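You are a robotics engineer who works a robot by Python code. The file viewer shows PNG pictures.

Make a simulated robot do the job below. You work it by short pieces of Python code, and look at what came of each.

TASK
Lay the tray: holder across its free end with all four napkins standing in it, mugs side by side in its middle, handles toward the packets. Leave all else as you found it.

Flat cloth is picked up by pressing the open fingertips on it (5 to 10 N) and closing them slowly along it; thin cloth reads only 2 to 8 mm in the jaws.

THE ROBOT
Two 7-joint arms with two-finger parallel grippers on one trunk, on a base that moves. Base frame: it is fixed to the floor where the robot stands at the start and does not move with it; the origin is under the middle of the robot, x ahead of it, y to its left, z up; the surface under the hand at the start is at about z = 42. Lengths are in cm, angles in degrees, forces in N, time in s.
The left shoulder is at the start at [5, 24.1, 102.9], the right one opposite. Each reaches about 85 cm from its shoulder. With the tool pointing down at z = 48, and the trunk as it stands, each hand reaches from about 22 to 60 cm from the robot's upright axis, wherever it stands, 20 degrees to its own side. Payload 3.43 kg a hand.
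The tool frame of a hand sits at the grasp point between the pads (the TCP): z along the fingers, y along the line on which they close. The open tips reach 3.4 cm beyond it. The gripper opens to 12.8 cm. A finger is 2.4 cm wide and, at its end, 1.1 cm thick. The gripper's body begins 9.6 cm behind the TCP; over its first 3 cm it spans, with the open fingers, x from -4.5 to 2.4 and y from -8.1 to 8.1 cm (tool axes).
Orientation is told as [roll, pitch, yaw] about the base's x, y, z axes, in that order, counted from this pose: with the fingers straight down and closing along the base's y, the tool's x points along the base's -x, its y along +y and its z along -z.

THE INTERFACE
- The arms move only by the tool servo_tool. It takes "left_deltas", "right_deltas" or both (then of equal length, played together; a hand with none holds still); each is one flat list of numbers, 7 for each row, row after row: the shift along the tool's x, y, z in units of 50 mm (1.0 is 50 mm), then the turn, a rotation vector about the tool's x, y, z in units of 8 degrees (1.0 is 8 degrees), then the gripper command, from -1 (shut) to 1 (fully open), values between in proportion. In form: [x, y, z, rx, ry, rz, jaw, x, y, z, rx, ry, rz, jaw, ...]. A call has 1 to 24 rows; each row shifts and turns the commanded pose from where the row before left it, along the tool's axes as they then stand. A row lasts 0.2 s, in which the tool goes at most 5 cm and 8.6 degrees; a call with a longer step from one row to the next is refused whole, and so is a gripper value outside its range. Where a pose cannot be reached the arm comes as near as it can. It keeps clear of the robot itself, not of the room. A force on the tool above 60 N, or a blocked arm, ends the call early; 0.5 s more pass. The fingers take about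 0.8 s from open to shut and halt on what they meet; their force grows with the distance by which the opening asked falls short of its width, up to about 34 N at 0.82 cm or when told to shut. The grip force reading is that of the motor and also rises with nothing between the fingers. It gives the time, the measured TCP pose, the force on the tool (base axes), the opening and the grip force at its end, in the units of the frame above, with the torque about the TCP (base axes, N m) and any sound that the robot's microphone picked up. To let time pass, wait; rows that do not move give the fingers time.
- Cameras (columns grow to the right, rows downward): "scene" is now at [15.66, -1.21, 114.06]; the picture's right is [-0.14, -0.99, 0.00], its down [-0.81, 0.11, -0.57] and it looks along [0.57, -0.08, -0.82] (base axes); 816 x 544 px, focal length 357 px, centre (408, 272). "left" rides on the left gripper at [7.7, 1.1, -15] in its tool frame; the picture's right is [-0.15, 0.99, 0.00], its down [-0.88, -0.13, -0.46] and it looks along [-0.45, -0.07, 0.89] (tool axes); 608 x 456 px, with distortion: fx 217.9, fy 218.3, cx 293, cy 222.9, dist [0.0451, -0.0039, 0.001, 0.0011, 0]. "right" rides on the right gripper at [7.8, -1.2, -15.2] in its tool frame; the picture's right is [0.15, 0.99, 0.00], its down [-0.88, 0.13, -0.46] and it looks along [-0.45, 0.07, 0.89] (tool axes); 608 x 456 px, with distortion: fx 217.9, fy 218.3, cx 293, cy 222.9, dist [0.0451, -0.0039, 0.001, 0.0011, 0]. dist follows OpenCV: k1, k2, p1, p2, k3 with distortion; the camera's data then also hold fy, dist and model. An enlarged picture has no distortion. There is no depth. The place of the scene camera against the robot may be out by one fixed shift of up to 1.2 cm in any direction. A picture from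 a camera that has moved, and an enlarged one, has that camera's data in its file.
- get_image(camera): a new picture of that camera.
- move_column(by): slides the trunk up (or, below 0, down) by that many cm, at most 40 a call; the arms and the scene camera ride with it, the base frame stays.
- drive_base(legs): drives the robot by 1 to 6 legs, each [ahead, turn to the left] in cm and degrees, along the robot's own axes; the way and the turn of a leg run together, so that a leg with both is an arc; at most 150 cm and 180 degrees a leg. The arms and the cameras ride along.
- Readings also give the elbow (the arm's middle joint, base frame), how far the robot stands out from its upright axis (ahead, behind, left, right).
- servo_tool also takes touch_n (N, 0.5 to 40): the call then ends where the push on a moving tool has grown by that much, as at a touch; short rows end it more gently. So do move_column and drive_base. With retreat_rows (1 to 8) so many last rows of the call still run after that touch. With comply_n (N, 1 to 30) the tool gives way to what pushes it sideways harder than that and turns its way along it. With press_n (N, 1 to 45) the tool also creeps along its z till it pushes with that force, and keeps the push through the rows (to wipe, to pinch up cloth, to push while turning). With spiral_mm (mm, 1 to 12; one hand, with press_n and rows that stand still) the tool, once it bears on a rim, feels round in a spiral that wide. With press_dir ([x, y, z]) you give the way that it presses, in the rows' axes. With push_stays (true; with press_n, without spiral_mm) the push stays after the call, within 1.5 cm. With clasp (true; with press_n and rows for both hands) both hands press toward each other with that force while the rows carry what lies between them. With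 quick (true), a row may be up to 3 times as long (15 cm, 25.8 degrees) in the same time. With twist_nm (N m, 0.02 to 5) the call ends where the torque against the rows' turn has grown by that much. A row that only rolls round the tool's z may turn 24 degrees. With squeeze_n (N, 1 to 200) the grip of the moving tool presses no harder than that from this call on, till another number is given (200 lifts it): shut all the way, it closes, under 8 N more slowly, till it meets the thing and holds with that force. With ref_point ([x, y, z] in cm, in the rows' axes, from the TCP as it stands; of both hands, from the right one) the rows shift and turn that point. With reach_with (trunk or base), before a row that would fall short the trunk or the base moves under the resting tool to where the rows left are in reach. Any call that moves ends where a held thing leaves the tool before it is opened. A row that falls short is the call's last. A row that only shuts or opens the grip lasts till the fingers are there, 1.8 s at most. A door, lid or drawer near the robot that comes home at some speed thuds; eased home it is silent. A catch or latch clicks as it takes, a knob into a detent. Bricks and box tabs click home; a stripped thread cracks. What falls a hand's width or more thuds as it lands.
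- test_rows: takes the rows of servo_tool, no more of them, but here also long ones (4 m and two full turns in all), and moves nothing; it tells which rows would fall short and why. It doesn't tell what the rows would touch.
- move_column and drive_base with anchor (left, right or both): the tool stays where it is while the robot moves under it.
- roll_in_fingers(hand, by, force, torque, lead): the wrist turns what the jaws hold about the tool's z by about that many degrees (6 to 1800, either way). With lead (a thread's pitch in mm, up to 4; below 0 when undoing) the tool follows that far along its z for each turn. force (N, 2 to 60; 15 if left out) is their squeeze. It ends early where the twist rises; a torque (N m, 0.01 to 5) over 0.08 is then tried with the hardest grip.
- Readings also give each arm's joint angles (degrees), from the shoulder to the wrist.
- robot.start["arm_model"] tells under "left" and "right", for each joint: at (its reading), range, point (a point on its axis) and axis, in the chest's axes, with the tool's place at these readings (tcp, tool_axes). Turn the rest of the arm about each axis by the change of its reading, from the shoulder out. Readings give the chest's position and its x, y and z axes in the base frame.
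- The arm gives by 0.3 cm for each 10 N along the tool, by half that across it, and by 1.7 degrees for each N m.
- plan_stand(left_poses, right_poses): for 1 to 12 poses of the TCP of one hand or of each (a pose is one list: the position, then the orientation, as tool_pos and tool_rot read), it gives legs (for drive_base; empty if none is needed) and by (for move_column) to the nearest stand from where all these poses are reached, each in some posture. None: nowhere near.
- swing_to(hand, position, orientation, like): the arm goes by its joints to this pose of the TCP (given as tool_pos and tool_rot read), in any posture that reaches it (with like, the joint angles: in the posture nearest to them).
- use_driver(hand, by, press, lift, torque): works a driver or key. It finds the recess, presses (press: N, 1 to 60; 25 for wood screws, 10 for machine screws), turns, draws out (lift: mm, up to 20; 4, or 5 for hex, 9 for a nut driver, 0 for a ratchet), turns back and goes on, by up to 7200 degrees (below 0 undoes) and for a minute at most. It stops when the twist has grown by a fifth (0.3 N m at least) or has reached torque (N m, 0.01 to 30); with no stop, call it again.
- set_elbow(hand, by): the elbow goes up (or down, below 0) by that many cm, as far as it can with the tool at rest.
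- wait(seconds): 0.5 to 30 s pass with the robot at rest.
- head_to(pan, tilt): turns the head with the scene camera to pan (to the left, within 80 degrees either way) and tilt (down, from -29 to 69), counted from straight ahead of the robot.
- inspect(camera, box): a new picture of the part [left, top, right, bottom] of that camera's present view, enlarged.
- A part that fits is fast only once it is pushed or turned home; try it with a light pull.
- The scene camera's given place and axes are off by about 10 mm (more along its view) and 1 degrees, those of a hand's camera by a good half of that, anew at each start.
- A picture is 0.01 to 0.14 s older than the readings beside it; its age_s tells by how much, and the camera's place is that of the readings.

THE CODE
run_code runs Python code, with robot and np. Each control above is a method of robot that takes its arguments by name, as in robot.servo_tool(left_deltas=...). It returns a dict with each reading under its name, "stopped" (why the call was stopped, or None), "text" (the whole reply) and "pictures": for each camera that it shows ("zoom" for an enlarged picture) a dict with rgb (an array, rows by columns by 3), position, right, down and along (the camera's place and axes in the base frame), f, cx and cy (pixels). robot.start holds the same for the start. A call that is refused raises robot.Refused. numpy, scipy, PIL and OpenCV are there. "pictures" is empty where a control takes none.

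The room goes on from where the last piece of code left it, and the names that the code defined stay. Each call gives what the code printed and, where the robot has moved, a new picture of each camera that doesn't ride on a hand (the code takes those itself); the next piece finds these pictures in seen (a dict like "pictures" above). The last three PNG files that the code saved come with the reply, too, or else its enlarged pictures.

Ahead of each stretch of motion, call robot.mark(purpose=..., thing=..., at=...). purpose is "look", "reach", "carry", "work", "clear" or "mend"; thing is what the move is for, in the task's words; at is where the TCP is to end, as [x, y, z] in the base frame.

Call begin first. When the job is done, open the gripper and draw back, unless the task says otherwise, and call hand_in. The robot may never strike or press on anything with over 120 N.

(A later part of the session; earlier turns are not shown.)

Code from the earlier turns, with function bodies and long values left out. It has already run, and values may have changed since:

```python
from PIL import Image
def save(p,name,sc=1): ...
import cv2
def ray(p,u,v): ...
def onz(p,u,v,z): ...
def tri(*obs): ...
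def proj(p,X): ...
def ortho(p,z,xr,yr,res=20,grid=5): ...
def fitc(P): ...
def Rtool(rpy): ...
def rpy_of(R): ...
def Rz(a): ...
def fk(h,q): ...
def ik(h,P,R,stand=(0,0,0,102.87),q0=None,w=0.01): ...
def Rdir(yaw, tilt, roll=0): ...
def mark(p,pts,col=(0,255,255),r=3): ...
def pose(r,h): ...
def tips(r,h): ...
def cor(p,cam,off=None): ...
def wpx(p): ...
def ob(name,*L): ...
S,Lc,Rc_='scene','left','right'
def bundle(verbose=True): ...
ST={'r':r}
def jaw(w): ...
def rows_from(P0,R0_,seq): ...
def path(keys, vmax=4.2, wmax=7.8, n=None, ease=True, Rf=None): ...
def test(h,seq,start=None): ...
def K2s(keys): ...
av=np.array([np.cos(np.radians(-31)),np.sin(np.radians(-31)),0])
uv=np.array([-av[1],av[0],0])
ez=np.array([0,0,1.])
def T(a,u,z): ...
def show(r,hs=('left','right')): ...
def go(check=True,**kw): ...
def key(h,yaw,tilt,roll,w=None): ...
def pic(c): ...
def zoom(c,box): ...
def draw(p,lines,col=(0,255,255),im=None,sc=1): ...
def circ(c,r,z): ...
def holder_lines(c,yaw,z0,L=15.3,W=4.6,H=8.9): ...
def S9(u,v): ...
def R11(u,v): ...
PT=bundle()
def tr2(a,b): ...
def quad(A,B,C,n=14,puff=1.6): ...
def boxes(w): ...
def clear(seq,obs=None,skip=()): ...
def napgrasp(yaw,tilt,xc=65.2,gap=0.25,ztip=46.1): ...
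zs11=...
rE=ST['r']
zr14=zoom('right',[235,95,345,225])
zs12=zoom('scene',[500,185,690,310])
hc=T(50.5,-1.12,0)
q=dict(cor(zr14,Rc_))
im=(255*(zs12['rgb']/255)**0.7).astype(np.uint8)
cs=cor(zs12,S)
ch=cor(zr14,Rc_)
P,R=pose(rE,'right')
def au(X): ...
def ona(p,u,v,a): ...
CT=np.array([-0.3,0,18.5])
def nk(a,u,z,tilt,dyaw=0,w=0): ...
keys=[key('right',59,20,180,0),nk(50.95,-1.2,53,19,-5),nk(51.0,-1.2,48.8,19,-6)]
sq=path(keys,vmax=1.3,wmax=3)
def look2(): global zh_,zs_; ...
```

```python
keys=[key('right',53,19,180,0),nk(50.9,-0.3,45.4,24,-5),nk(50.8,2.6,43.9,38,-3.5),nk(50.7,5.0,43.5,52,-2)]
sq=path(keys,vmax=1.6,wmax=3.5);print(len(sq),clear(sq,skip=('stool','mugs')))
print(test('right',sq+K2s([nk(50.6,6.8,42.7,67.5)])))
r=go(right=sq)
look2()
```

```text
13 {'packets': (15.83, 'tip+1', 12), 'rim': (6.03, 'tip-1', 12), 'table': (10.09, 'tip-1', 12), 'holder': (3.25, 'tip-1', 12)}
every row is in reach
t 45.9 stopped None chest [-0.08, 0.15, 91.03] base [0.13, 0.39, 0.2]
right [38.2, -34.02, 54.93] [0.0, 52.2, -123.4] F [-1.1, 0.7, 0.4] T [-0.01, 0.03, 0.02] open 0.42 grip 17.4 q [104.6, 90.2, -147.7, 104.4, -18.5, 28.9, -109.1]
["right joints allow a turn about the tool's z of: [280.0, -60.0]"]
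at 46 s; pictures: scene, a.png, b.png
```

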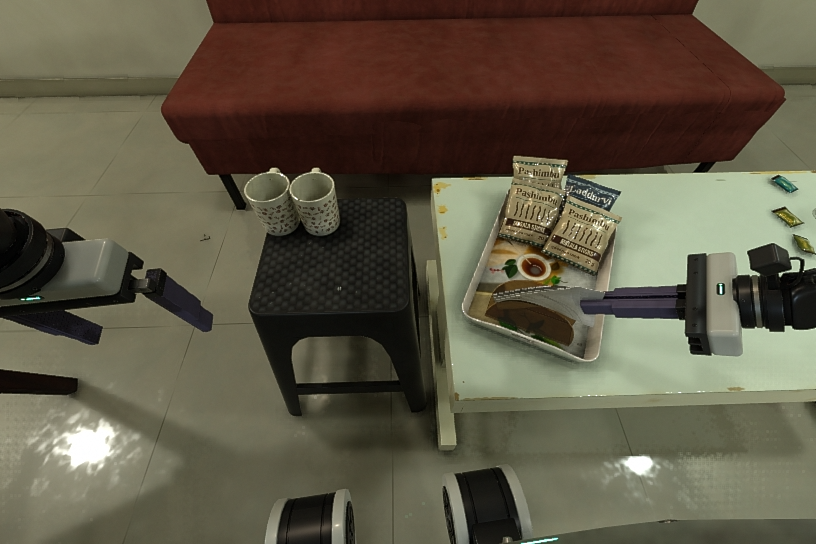

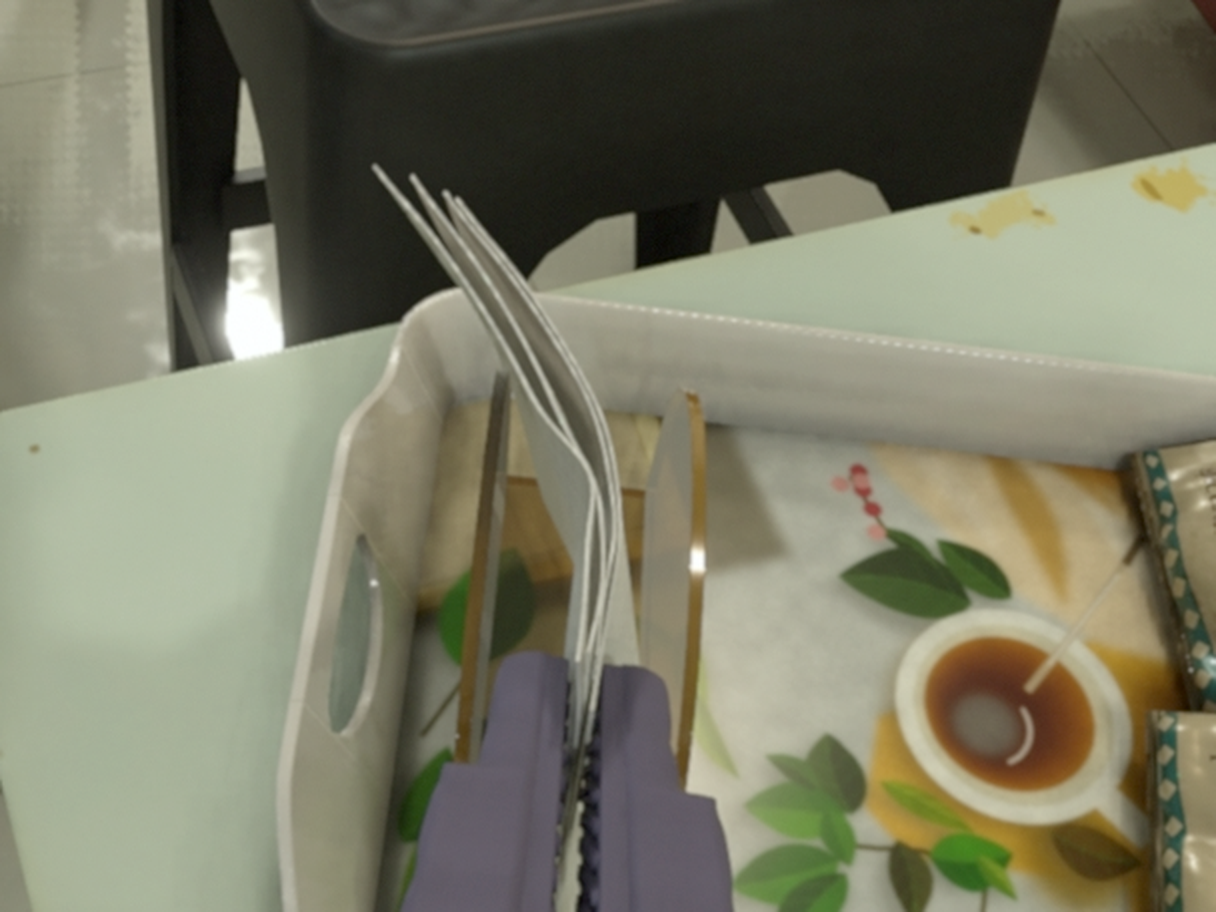

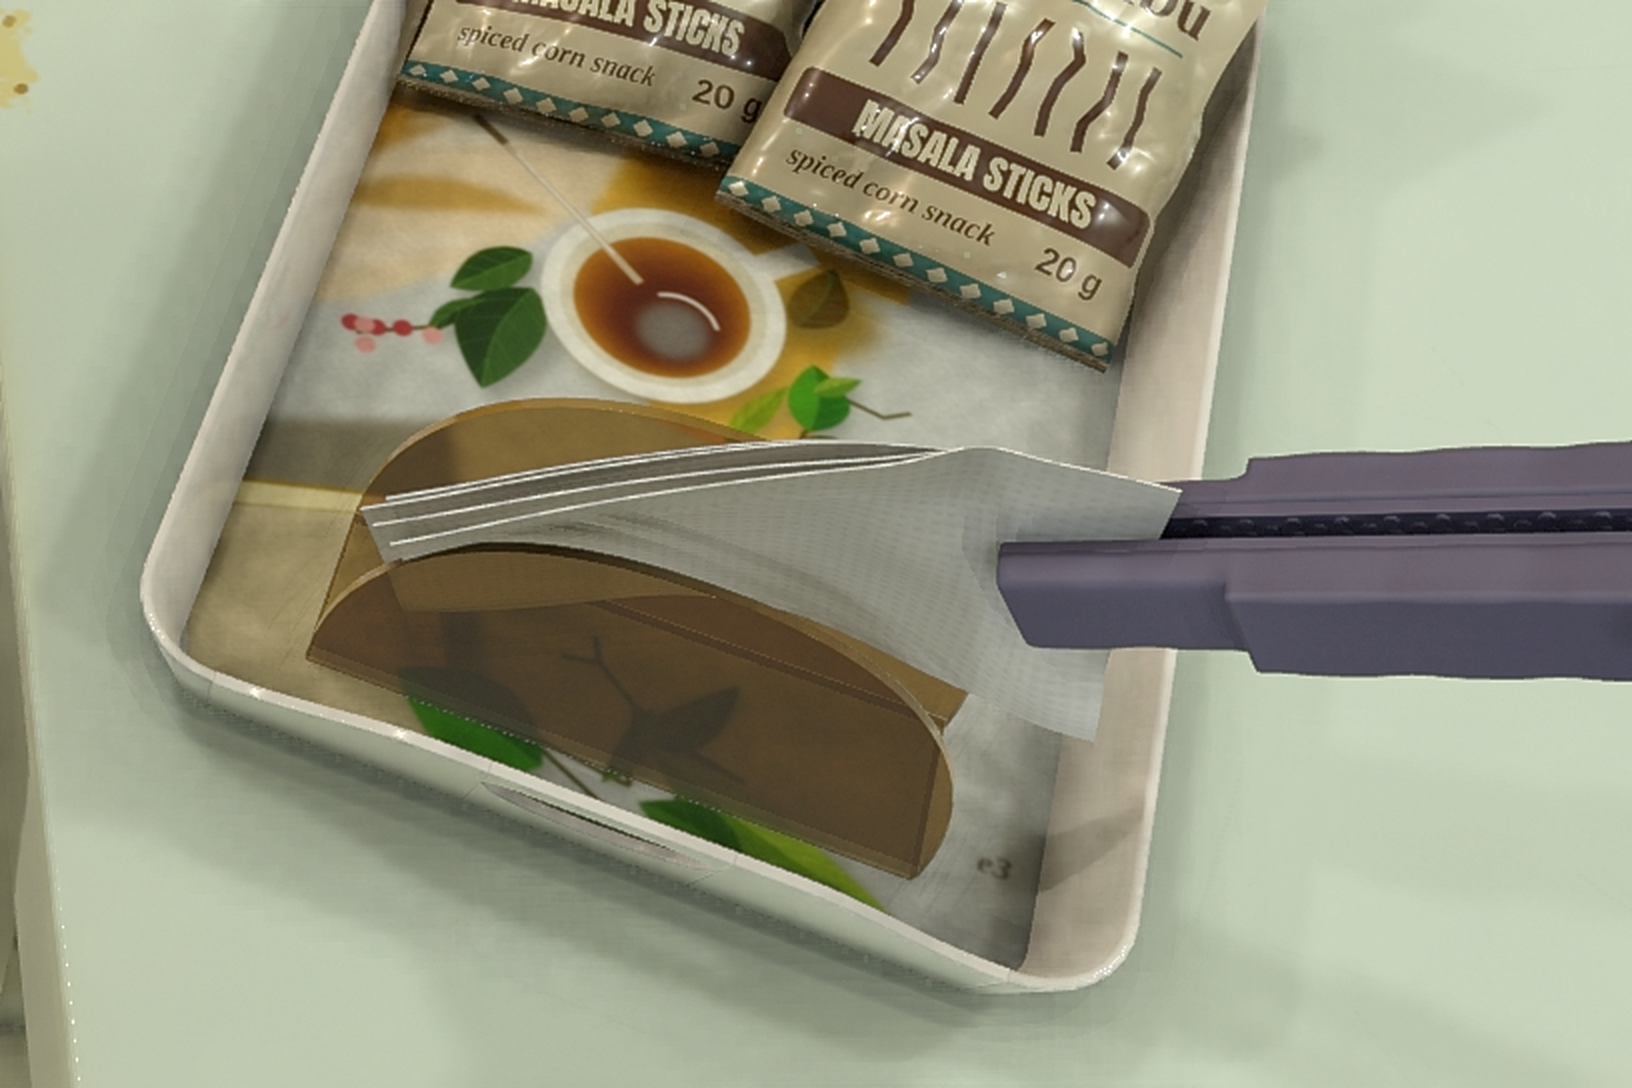

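```python
cs=cor(zs_,S);ch=cor(zh_,Rc_)
for nm,px,aa in [('low',(405,610),(49.5,50.5)),('gripbot',(1092,742),(49.7,50.5))]:
    for a in aa: print(nm,au(ona(cs,px[0]/2,px[1]/2,a)))
print('top n1',au(tri((cs,195,272),(ch,187.5,83))[0]),'top n4',au(tri((cs,193,249),(ch,229,99))[0]))
keys=[key('right',57,52,180,0),nk(50.65,6.1,43.2,60,-1),nk(50.6,6.7,42.75,66.5,0)]
sq=path(keys,vmax=1.2,wmax=3);print(len(sq),clear(sq,skip=('stool','mugs')))
r=go(right=sq)
look2()
```

```text
low [49.5   4.53 44.39]
low [50.5   4.46 42.8 ]
gripbot [ 49.7  -10.23  48.64]
gripbot [ 50.5  -10.61  47.46]
top n1 [45.34  5.58 53.19] top n4 [47.01  5.95 52.34]
7 {'packets': (13.06, 'fing+1', 6), 'rim': (4.05, 'tip-1', 6), 'table': (5.95, 'tip-1', 6), 'holder': (1.17, 'tip+1', 6)}
t 47.9 stopped None chest [0.05, -0.07, 90.71] base [0.13, 0.39, 0.2]
right [38.15, -34.72, 50.54] [0.6, 66.3, -120.3] F [1.1, 0.3, -0.3] T [0.02, 0.01, 0.0] open 0.42 grip 17.4 q [72.6, 75.8, -135.7, 84.8, 28.0, 50.7, -153.8]
["right joints allow a turn about the tool's z of: [330.0, -20.0]"]
at 48 s; pictures: scene, a.png, b.png
```

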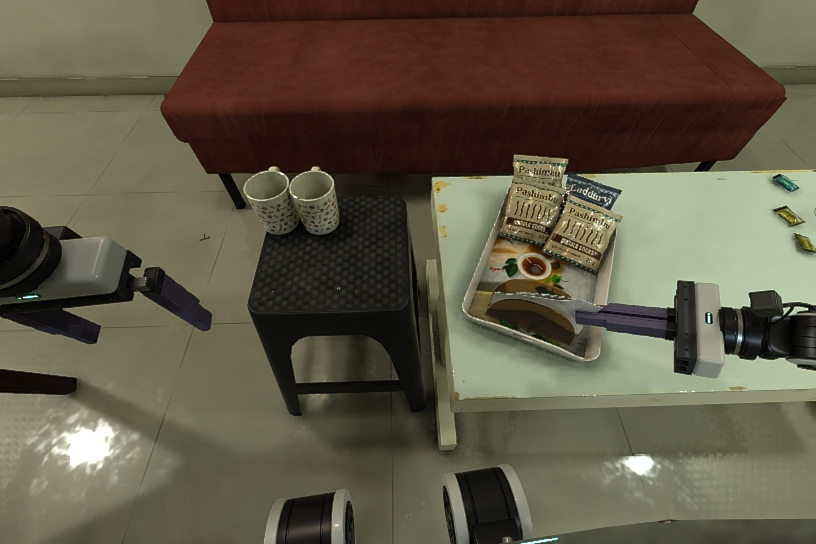

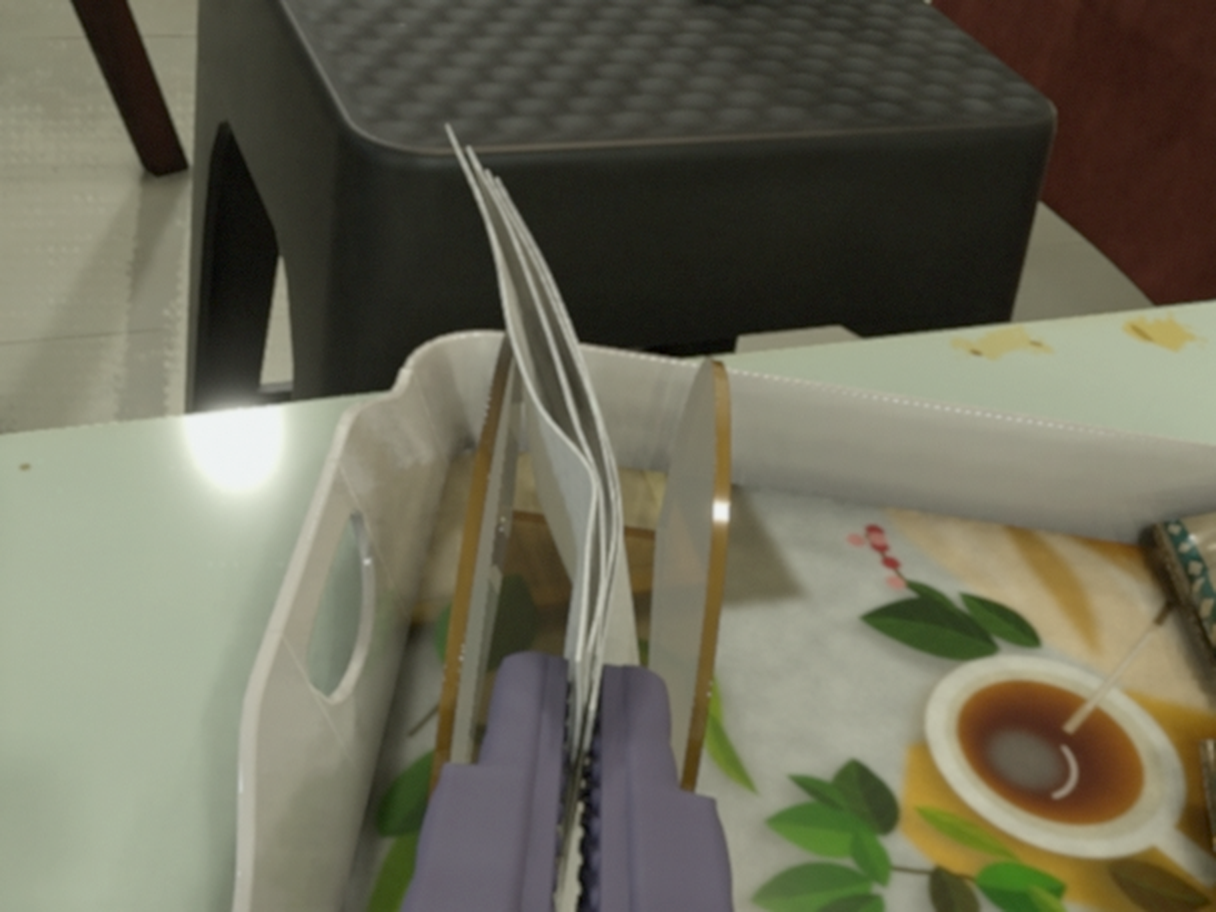

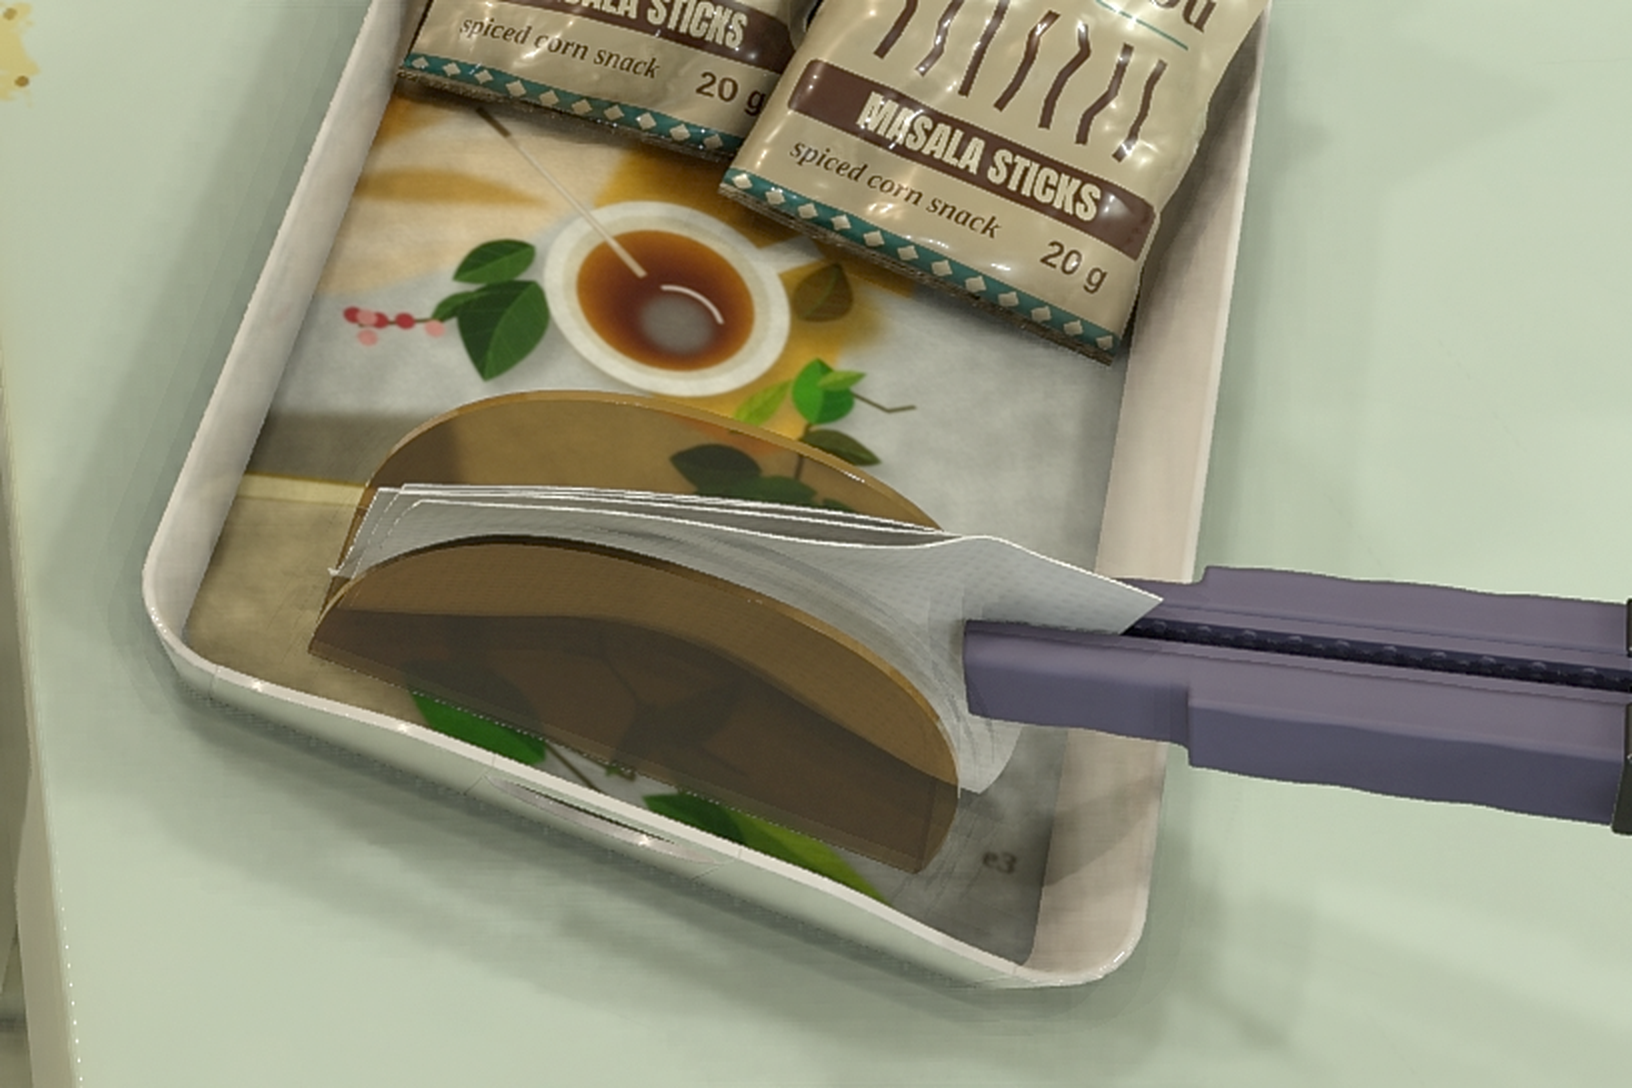

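```python
cs=cor(zs_,S)
for nm,px,aa in [('low',(345,620),(49,49.5)),('mid',(650,618),(50.5,51.2)),('gripbot',(980,792),(50,50.5,51))]:
    for a in aa: print(nm,au(ona(cs,px[0]/2,px[1]/2,a)))
P,R=pose(ST['r'],'right');print(au(P))
P1=P+0.2*uv-0.45*ez
print(clear([(P1,R,jaw(2.0))],skip=('stool','mugs')))
r=go(right=[((P+P1)/2,R,-1),(P1,R,-1)],check=False)
P,R=pose(ST['r'],'right')
Pout=P-6*uv+1.6*ez
robot.mark(purpose='clear',thing='napkins',at=[round(float(x),1) for x in Pout])
sq=[(P,R,jaw(1.2)),(P,R,jaw(2.0)),(P,R,jaw(2.0))]+[(P+(Pout-P)*f,R,jaw(w)) for f,w in [(0.08,2.0),(0.22,2.3),(0.4,3.2),(0.6,4.2),(0.82,5),(1,5)]]
print([clear([s_],skip=('stool','mugs'))['holder'] for s_ in sq])
r=go(right=sq)
look2()
```

```text
low [49.    5.8  43.44]
low [49.5   5.79 42.62]
mid [50.5  -0.86 45.88]
mid [51.2  -1.01 44.82]
gripbot [50.   -9.27 44.31]
gripbot [50.5  -9.5  43.52]
gripbot [51.   -9.72 42.74]
[ 50.58 -10.11  50.54]
{'packets': (12.04, 'fing+1', 0), 'rim': (3.01, 'tip-1', 0), 'table': (5.62, 'tip-1', 0), 'holder': (0.12, 'tip+1', 0)}
t 48.7 stopped None chest [-0.02, -0.04, 90.98] base [0.13, 0.39, 0.2]
right [38.3, -34.53, 50.07] [0.5, 66.2, -120.4] F [-0.1, 0.1, -0.8] T [-0.05, -0.05, 0.0] open 0.42 grip 17.4 q [67.3, 75.3, -130.1, 83.7, 27.0, 50.3, -153.3]
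["right joints allow a turn about the tool's z of: [330.0, -20.0]"]
[(0.48, 'tip+1', 0), (0.08, 'tip+1', 0), (0.08, 'tip+1', 0), (0.5, 'tip+1', 0), (1.35, 'tip+1', 0), (2.42, 'tip-1', 0), (3.6, 'tip+1', 0), (4.95, 'tip-1', 0), (6.05, 'tip+1', 0)]
t 51.8 stopped None chest [0.03, -0.1, 90.8] base [0.13, 0.39, 0.2]
right [35.23, -39.77, 51.73] [0.2, 66.3, -120.5] F [0.5, 0.0, -0.4] T [0.0, 0.03, -0.01] open 2.18 grip 0.0 q [64.7, 82.1, -126.7, 80.4, 19.7, 58.0, -148.9]
["right joints allow a turn about the tool's z of: [320.0, -20.0]"]
at 52 s; pictures: scene, a.png, b.png
```

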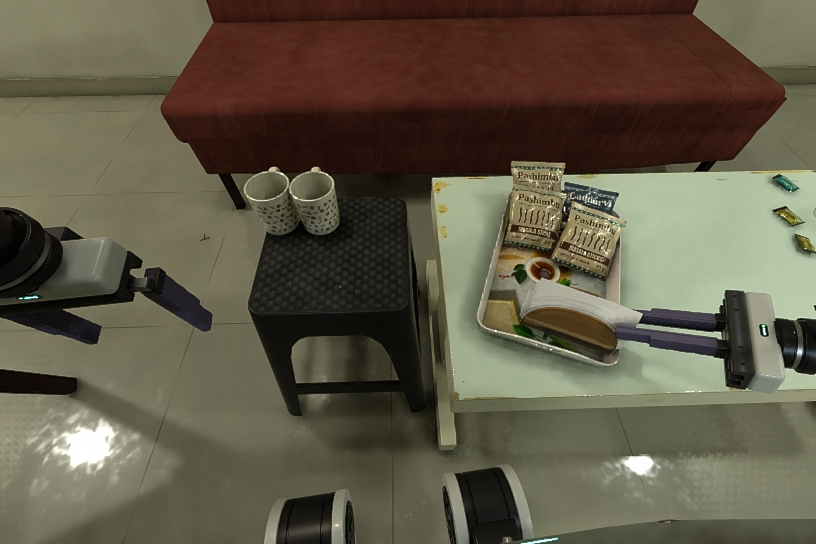

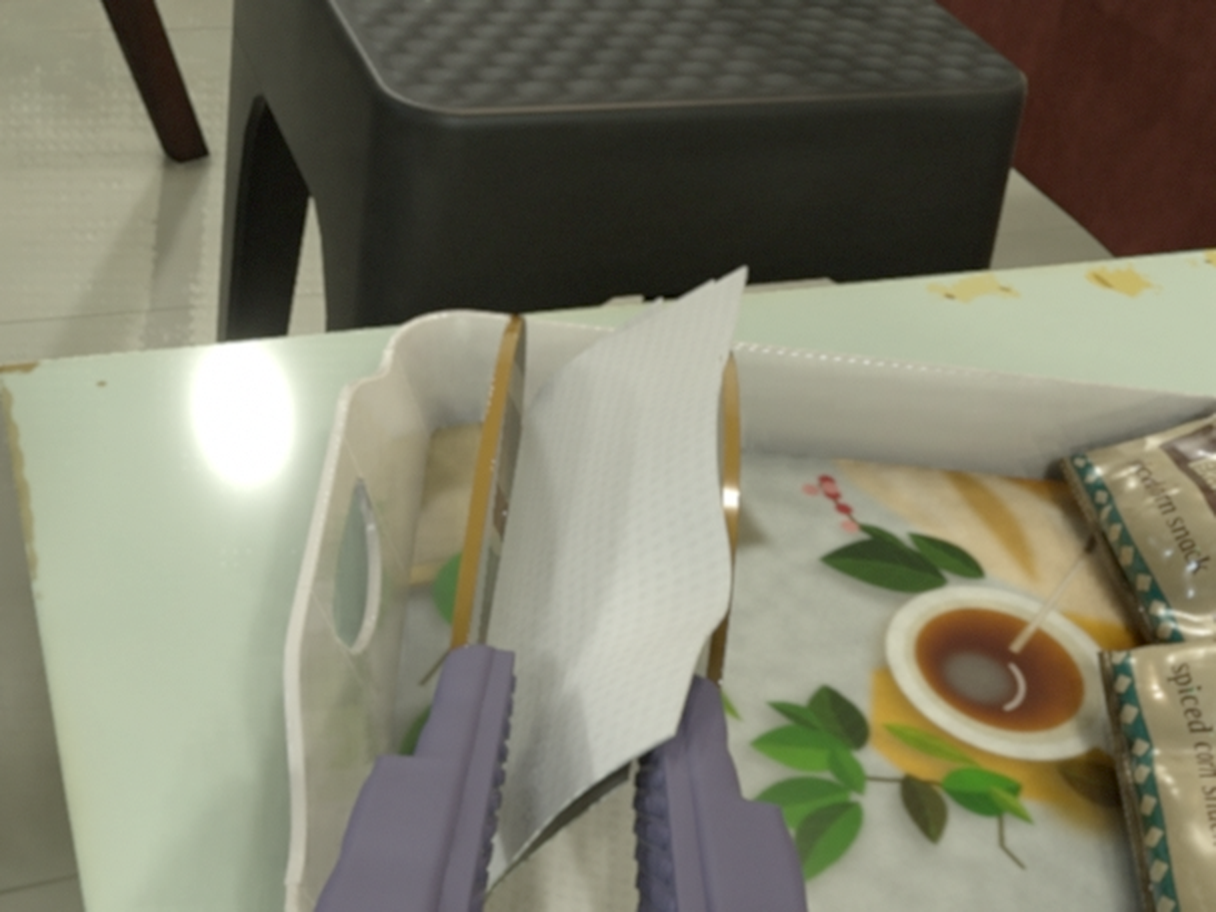

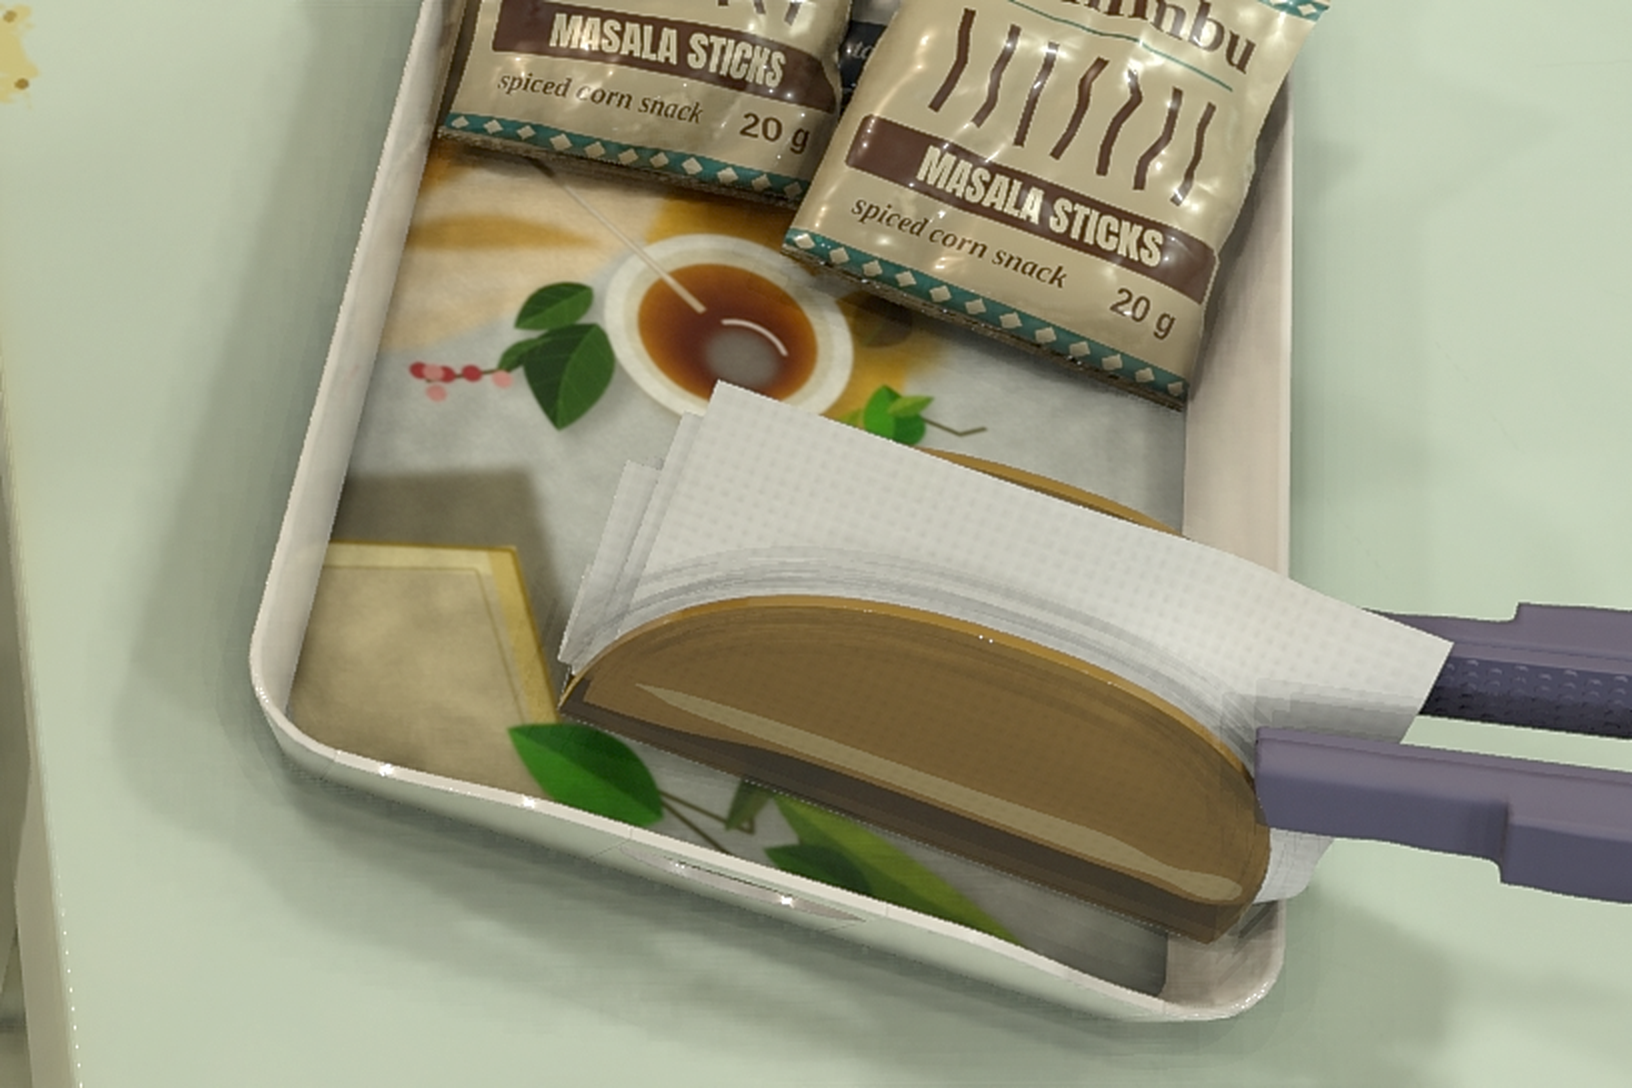

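```python
rF=ST['r'];sF=pic('scene');zsF=zoom('scene',[450,145,690,380]);zhF=zoom('right',[200,110,420,300]);zsF2=zs_;zhF2=zh_
cs=cor(zsF2,S);ch=cor(zhF2,Rc_)
# tray print points: (now, in the same zoom box) against their old places
old={'berry':PT['berry'],'frame':PT['frame'],'leaf2':PT['leaf2']}
now={'berry':(415,370),'frame':(516,548),'leaf2':(509,728)}
was={'berry':(349,314),'frame':(429,491),'leaf2':(402,662)}
A_=[];B_=[]
for n in now:
    b=onz(cs,now[n][0]/2,now[n][1]/2,42.2);a=onz(cs,was[n][0]/2,was[n][1]/2,42.2);print(n,a.round(2),old[n].round(2),b.round(2));A_.append(a[:2]);B_.append(b[:2])
for a,b in [((915,408),(986,429)),((643,276),(704,309))]:
    A_.append(onz(cs,a[0]/2,a[1]/2,42.2)[:2]);B_.append(onz(cs,b[0]/2,b[1]/2,42.2)[:2])
A_=np.array(A_);B_=np.array(B_);ca,cb=A_.mean(0),B_.mean(0);Hm=(A_-ca).T@(B_-cb);th=np.arctan2(Hm[0,1]-Hm[1,0],Hm[0,0]+Hm[1,1])
R2=Rz(np.degrees(th))[:2,:2];t2=cb-R2@ca;print('turn',np.degrees(th),'res',np.abs((R2@A_.T).T+t2-B_).max())
def T2(a,u,z): p=T(a,u,0)[:2];return np.r_[R2@p+t2,z]
print('tray centre',T(62.8,-1.1,0),T2(62.8,-1.1,0))
P,R=pose(rF,'right')
hnow=T(50.6,-1.12-6,0)
FL2=[[T2(78,9.36,42.2),T2(46.9,9.36,42.2),T2(46.9,-11.6,42.2),T2(78,-11.6,42.2),T2(78,9.36,42.2)]]
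Image.fromarray(draw(cor(zsF,S),FL2+holder_lines(hnow,59,43.75,H=9.4),sc=2)).save('a.png')
Image.fromarray(draw(cor(zhF,Rc_),FL2+holder_lines(hnow,59,43.75,H=9.4),sc=2)).save('b.png')
print(rF['text'])
```

```text
berry [ 55.11 -23.34  42.2 ] [ 54.77 -23.2   42.45] [ 53.03 -24.65  42.2 ]
frame [ 49.19 -23.94  42.2 ] [ 48.78 -23.55  42.97] [ 47.2  -25.71  42.2 ]
leaf2 [ 44.32 -21.83  42.2 ] [ 44.04 -21.68  42.52] [ 42.17 -23.98  42.2 ]
turn 4.544506545409768 res 0.05093276887724585
tray centre [ 53.2635646  -33.28727514   0.        ] [ 52.00327153 -34.70922084   0.        ]
t: 51.8
left_tool_pos: [40.11, 28.95, 61.99]
left_tool_rot: [0.0, -8.1, -0.2]
left_ft_force: [0.7, -0.7, 0.0]
left_torque: [-0.01, 0.03, -0.02]
left_opening: 12.81
left_gripper_force: 0.1
left_joint angles: [43.7, 62.6, -47.4, 123.2, 67.0, -95.0, 50.4]
left_elbow: [16.83, 50.72, 80.42]
right_tool_pos: [35.23, -39.77, 51.73]
right_tool_rot: [0.2, 66.3, -120.5]
right_ft_force: [0.5, 0.0, -0.4]
right_torque: [0.0, 0.03, -0.01]
right_opening: 2.18
right_gripper_force: 0.0
right_joint angles: [64.7, 82.1, -126.7, 80.4, 19.7, 58.0, -148.9]
right_elbow: [10.06, -54.51, 87.01]
right joints allow a turn about the tool's z of: [320.0, -20.0]
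trunk travel left (down, up): [-8.2, 32.0]
robot x, y, heading: [0.13, 0.39, 0.2]
stands out: [43.1, 28.0, 58.1, 63.8]
chest position: [0.03, -0.1, 90.8]
chest axes: [[1.0, 0.0, -0.0001], [0.0, 1.0, 0.0], [0.0001, 0.0, 1.0]]
head pan, tilt: [-8.0, 55.2]
at 54 s; pictures: a.png, b.png
```

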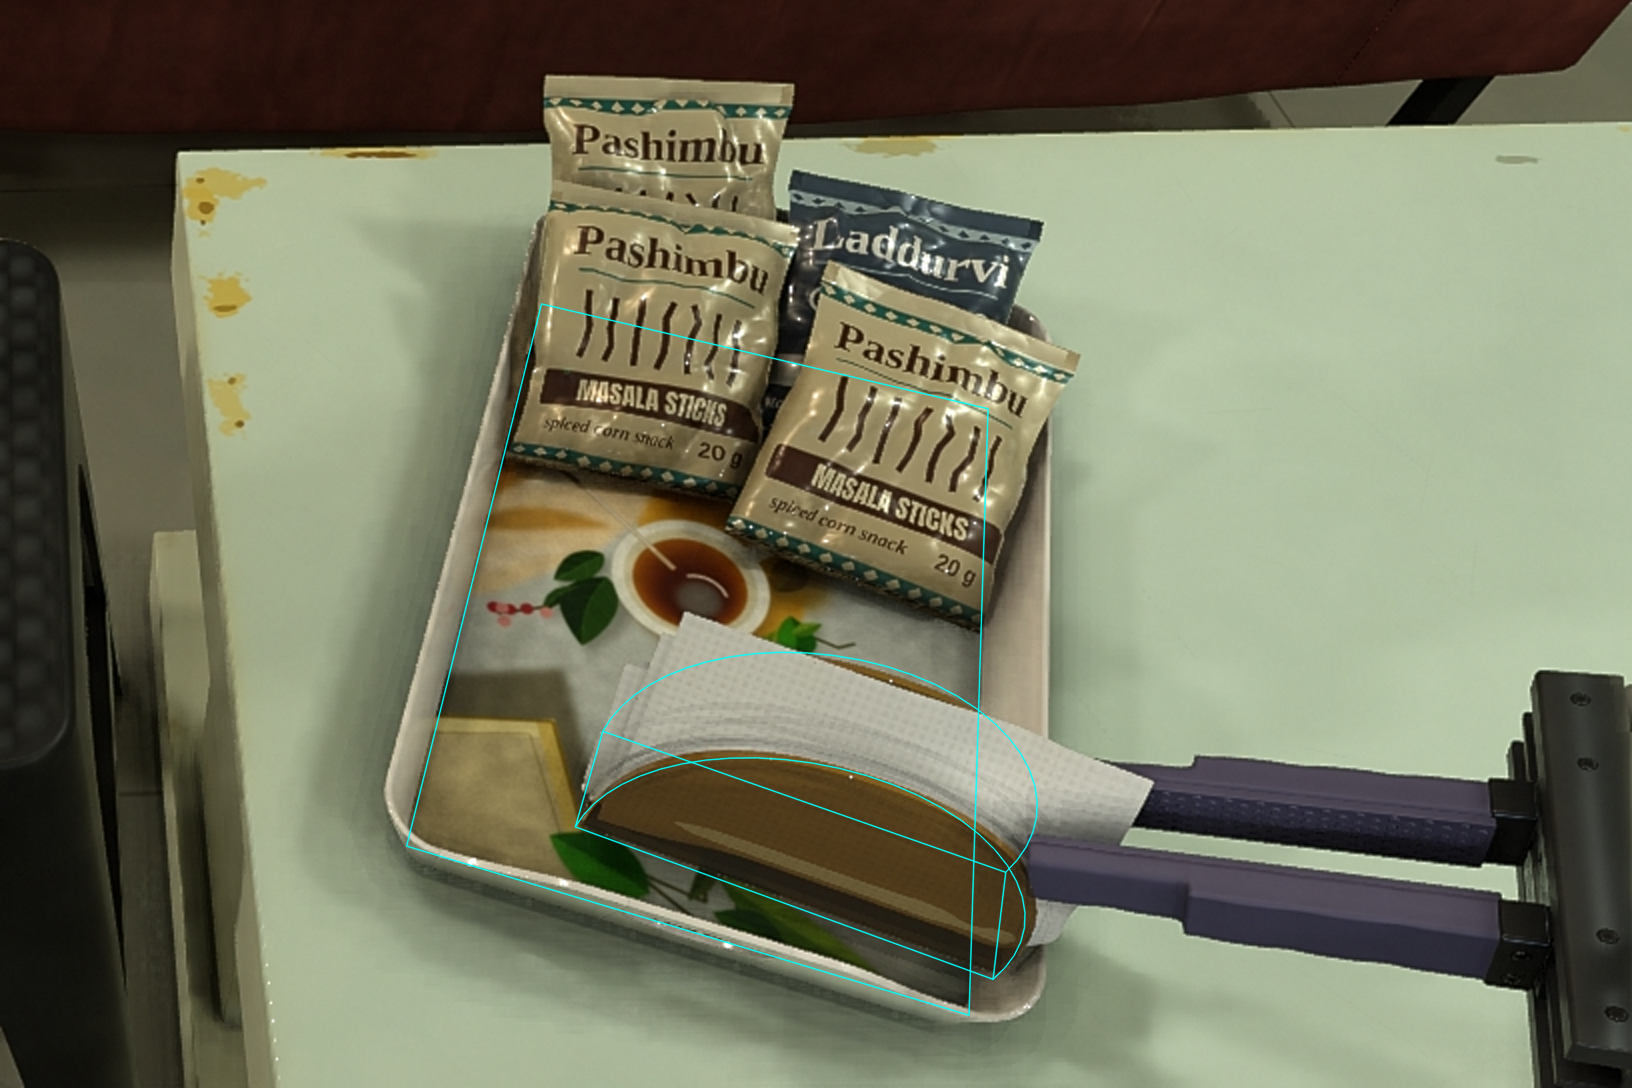

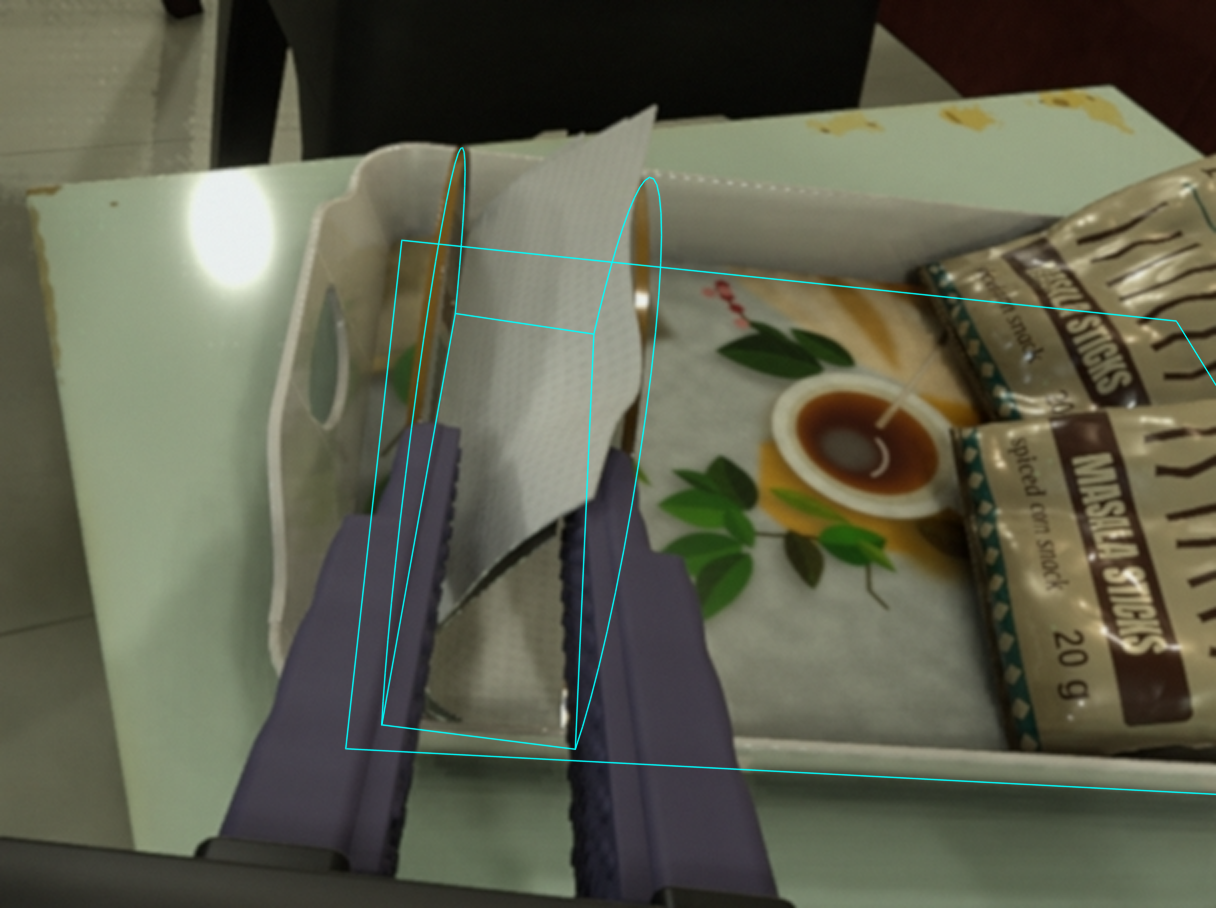

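```python
TH=np.degrees(th)
av2=Rz(TH)@av;uv2=Rz(TH)@uv
Pm=T2(50.5,-1.12,50.1)-8.75*uv2
print(Pm)
robot.mark(purpose='mend',thing='holder',at=[round(float(x),1) for x in Pm])
keys=[key('right',59.5,66.3,180,5),[Pm[0],Pm[1],51.2,59+TH,66.3,180,5]]
sq=path(keys,n=5);Rm=sq[-1][1]
sq+=[(np.array([Pm[0],Pm[1],z]),Rm,jaw(5)) for z in (50.7,50.35,50.05,49.8)]
r=go(right=sq,touch_n=2.5)
look2()
```

```text
[ 37.08426204 -37.08115168  50.1       ]
t 56.9 stopped stopped in row 9 (right hand): the force on the tool changed by as much as was asked; the commanded pose now lies on the row's line, as far along as the tool got chest [0.02, -0.02, 91.19] base [0.13, 0.39, 0.2]
right [37.13, -37.06, 50.04] [0.1, 66.4, -116.6] F [-0.1, -0.4, 1.3] T [-0.02, -0.04, -0.02] open 2.18 grip 0.1 q [57.3, 76.0, -118.4, 76.4, 17.5, 57.7, -147.8]
["right joints allow a turn about the tool's z of: [320.0, -30.0]", "stopped in row 9 (right hand): the force on the tool changed by as much as was asked; the commanded pose now lies on the row's line, as far along as the tool got"]
at 57 s; pictures: scene, a.png, b.png
```

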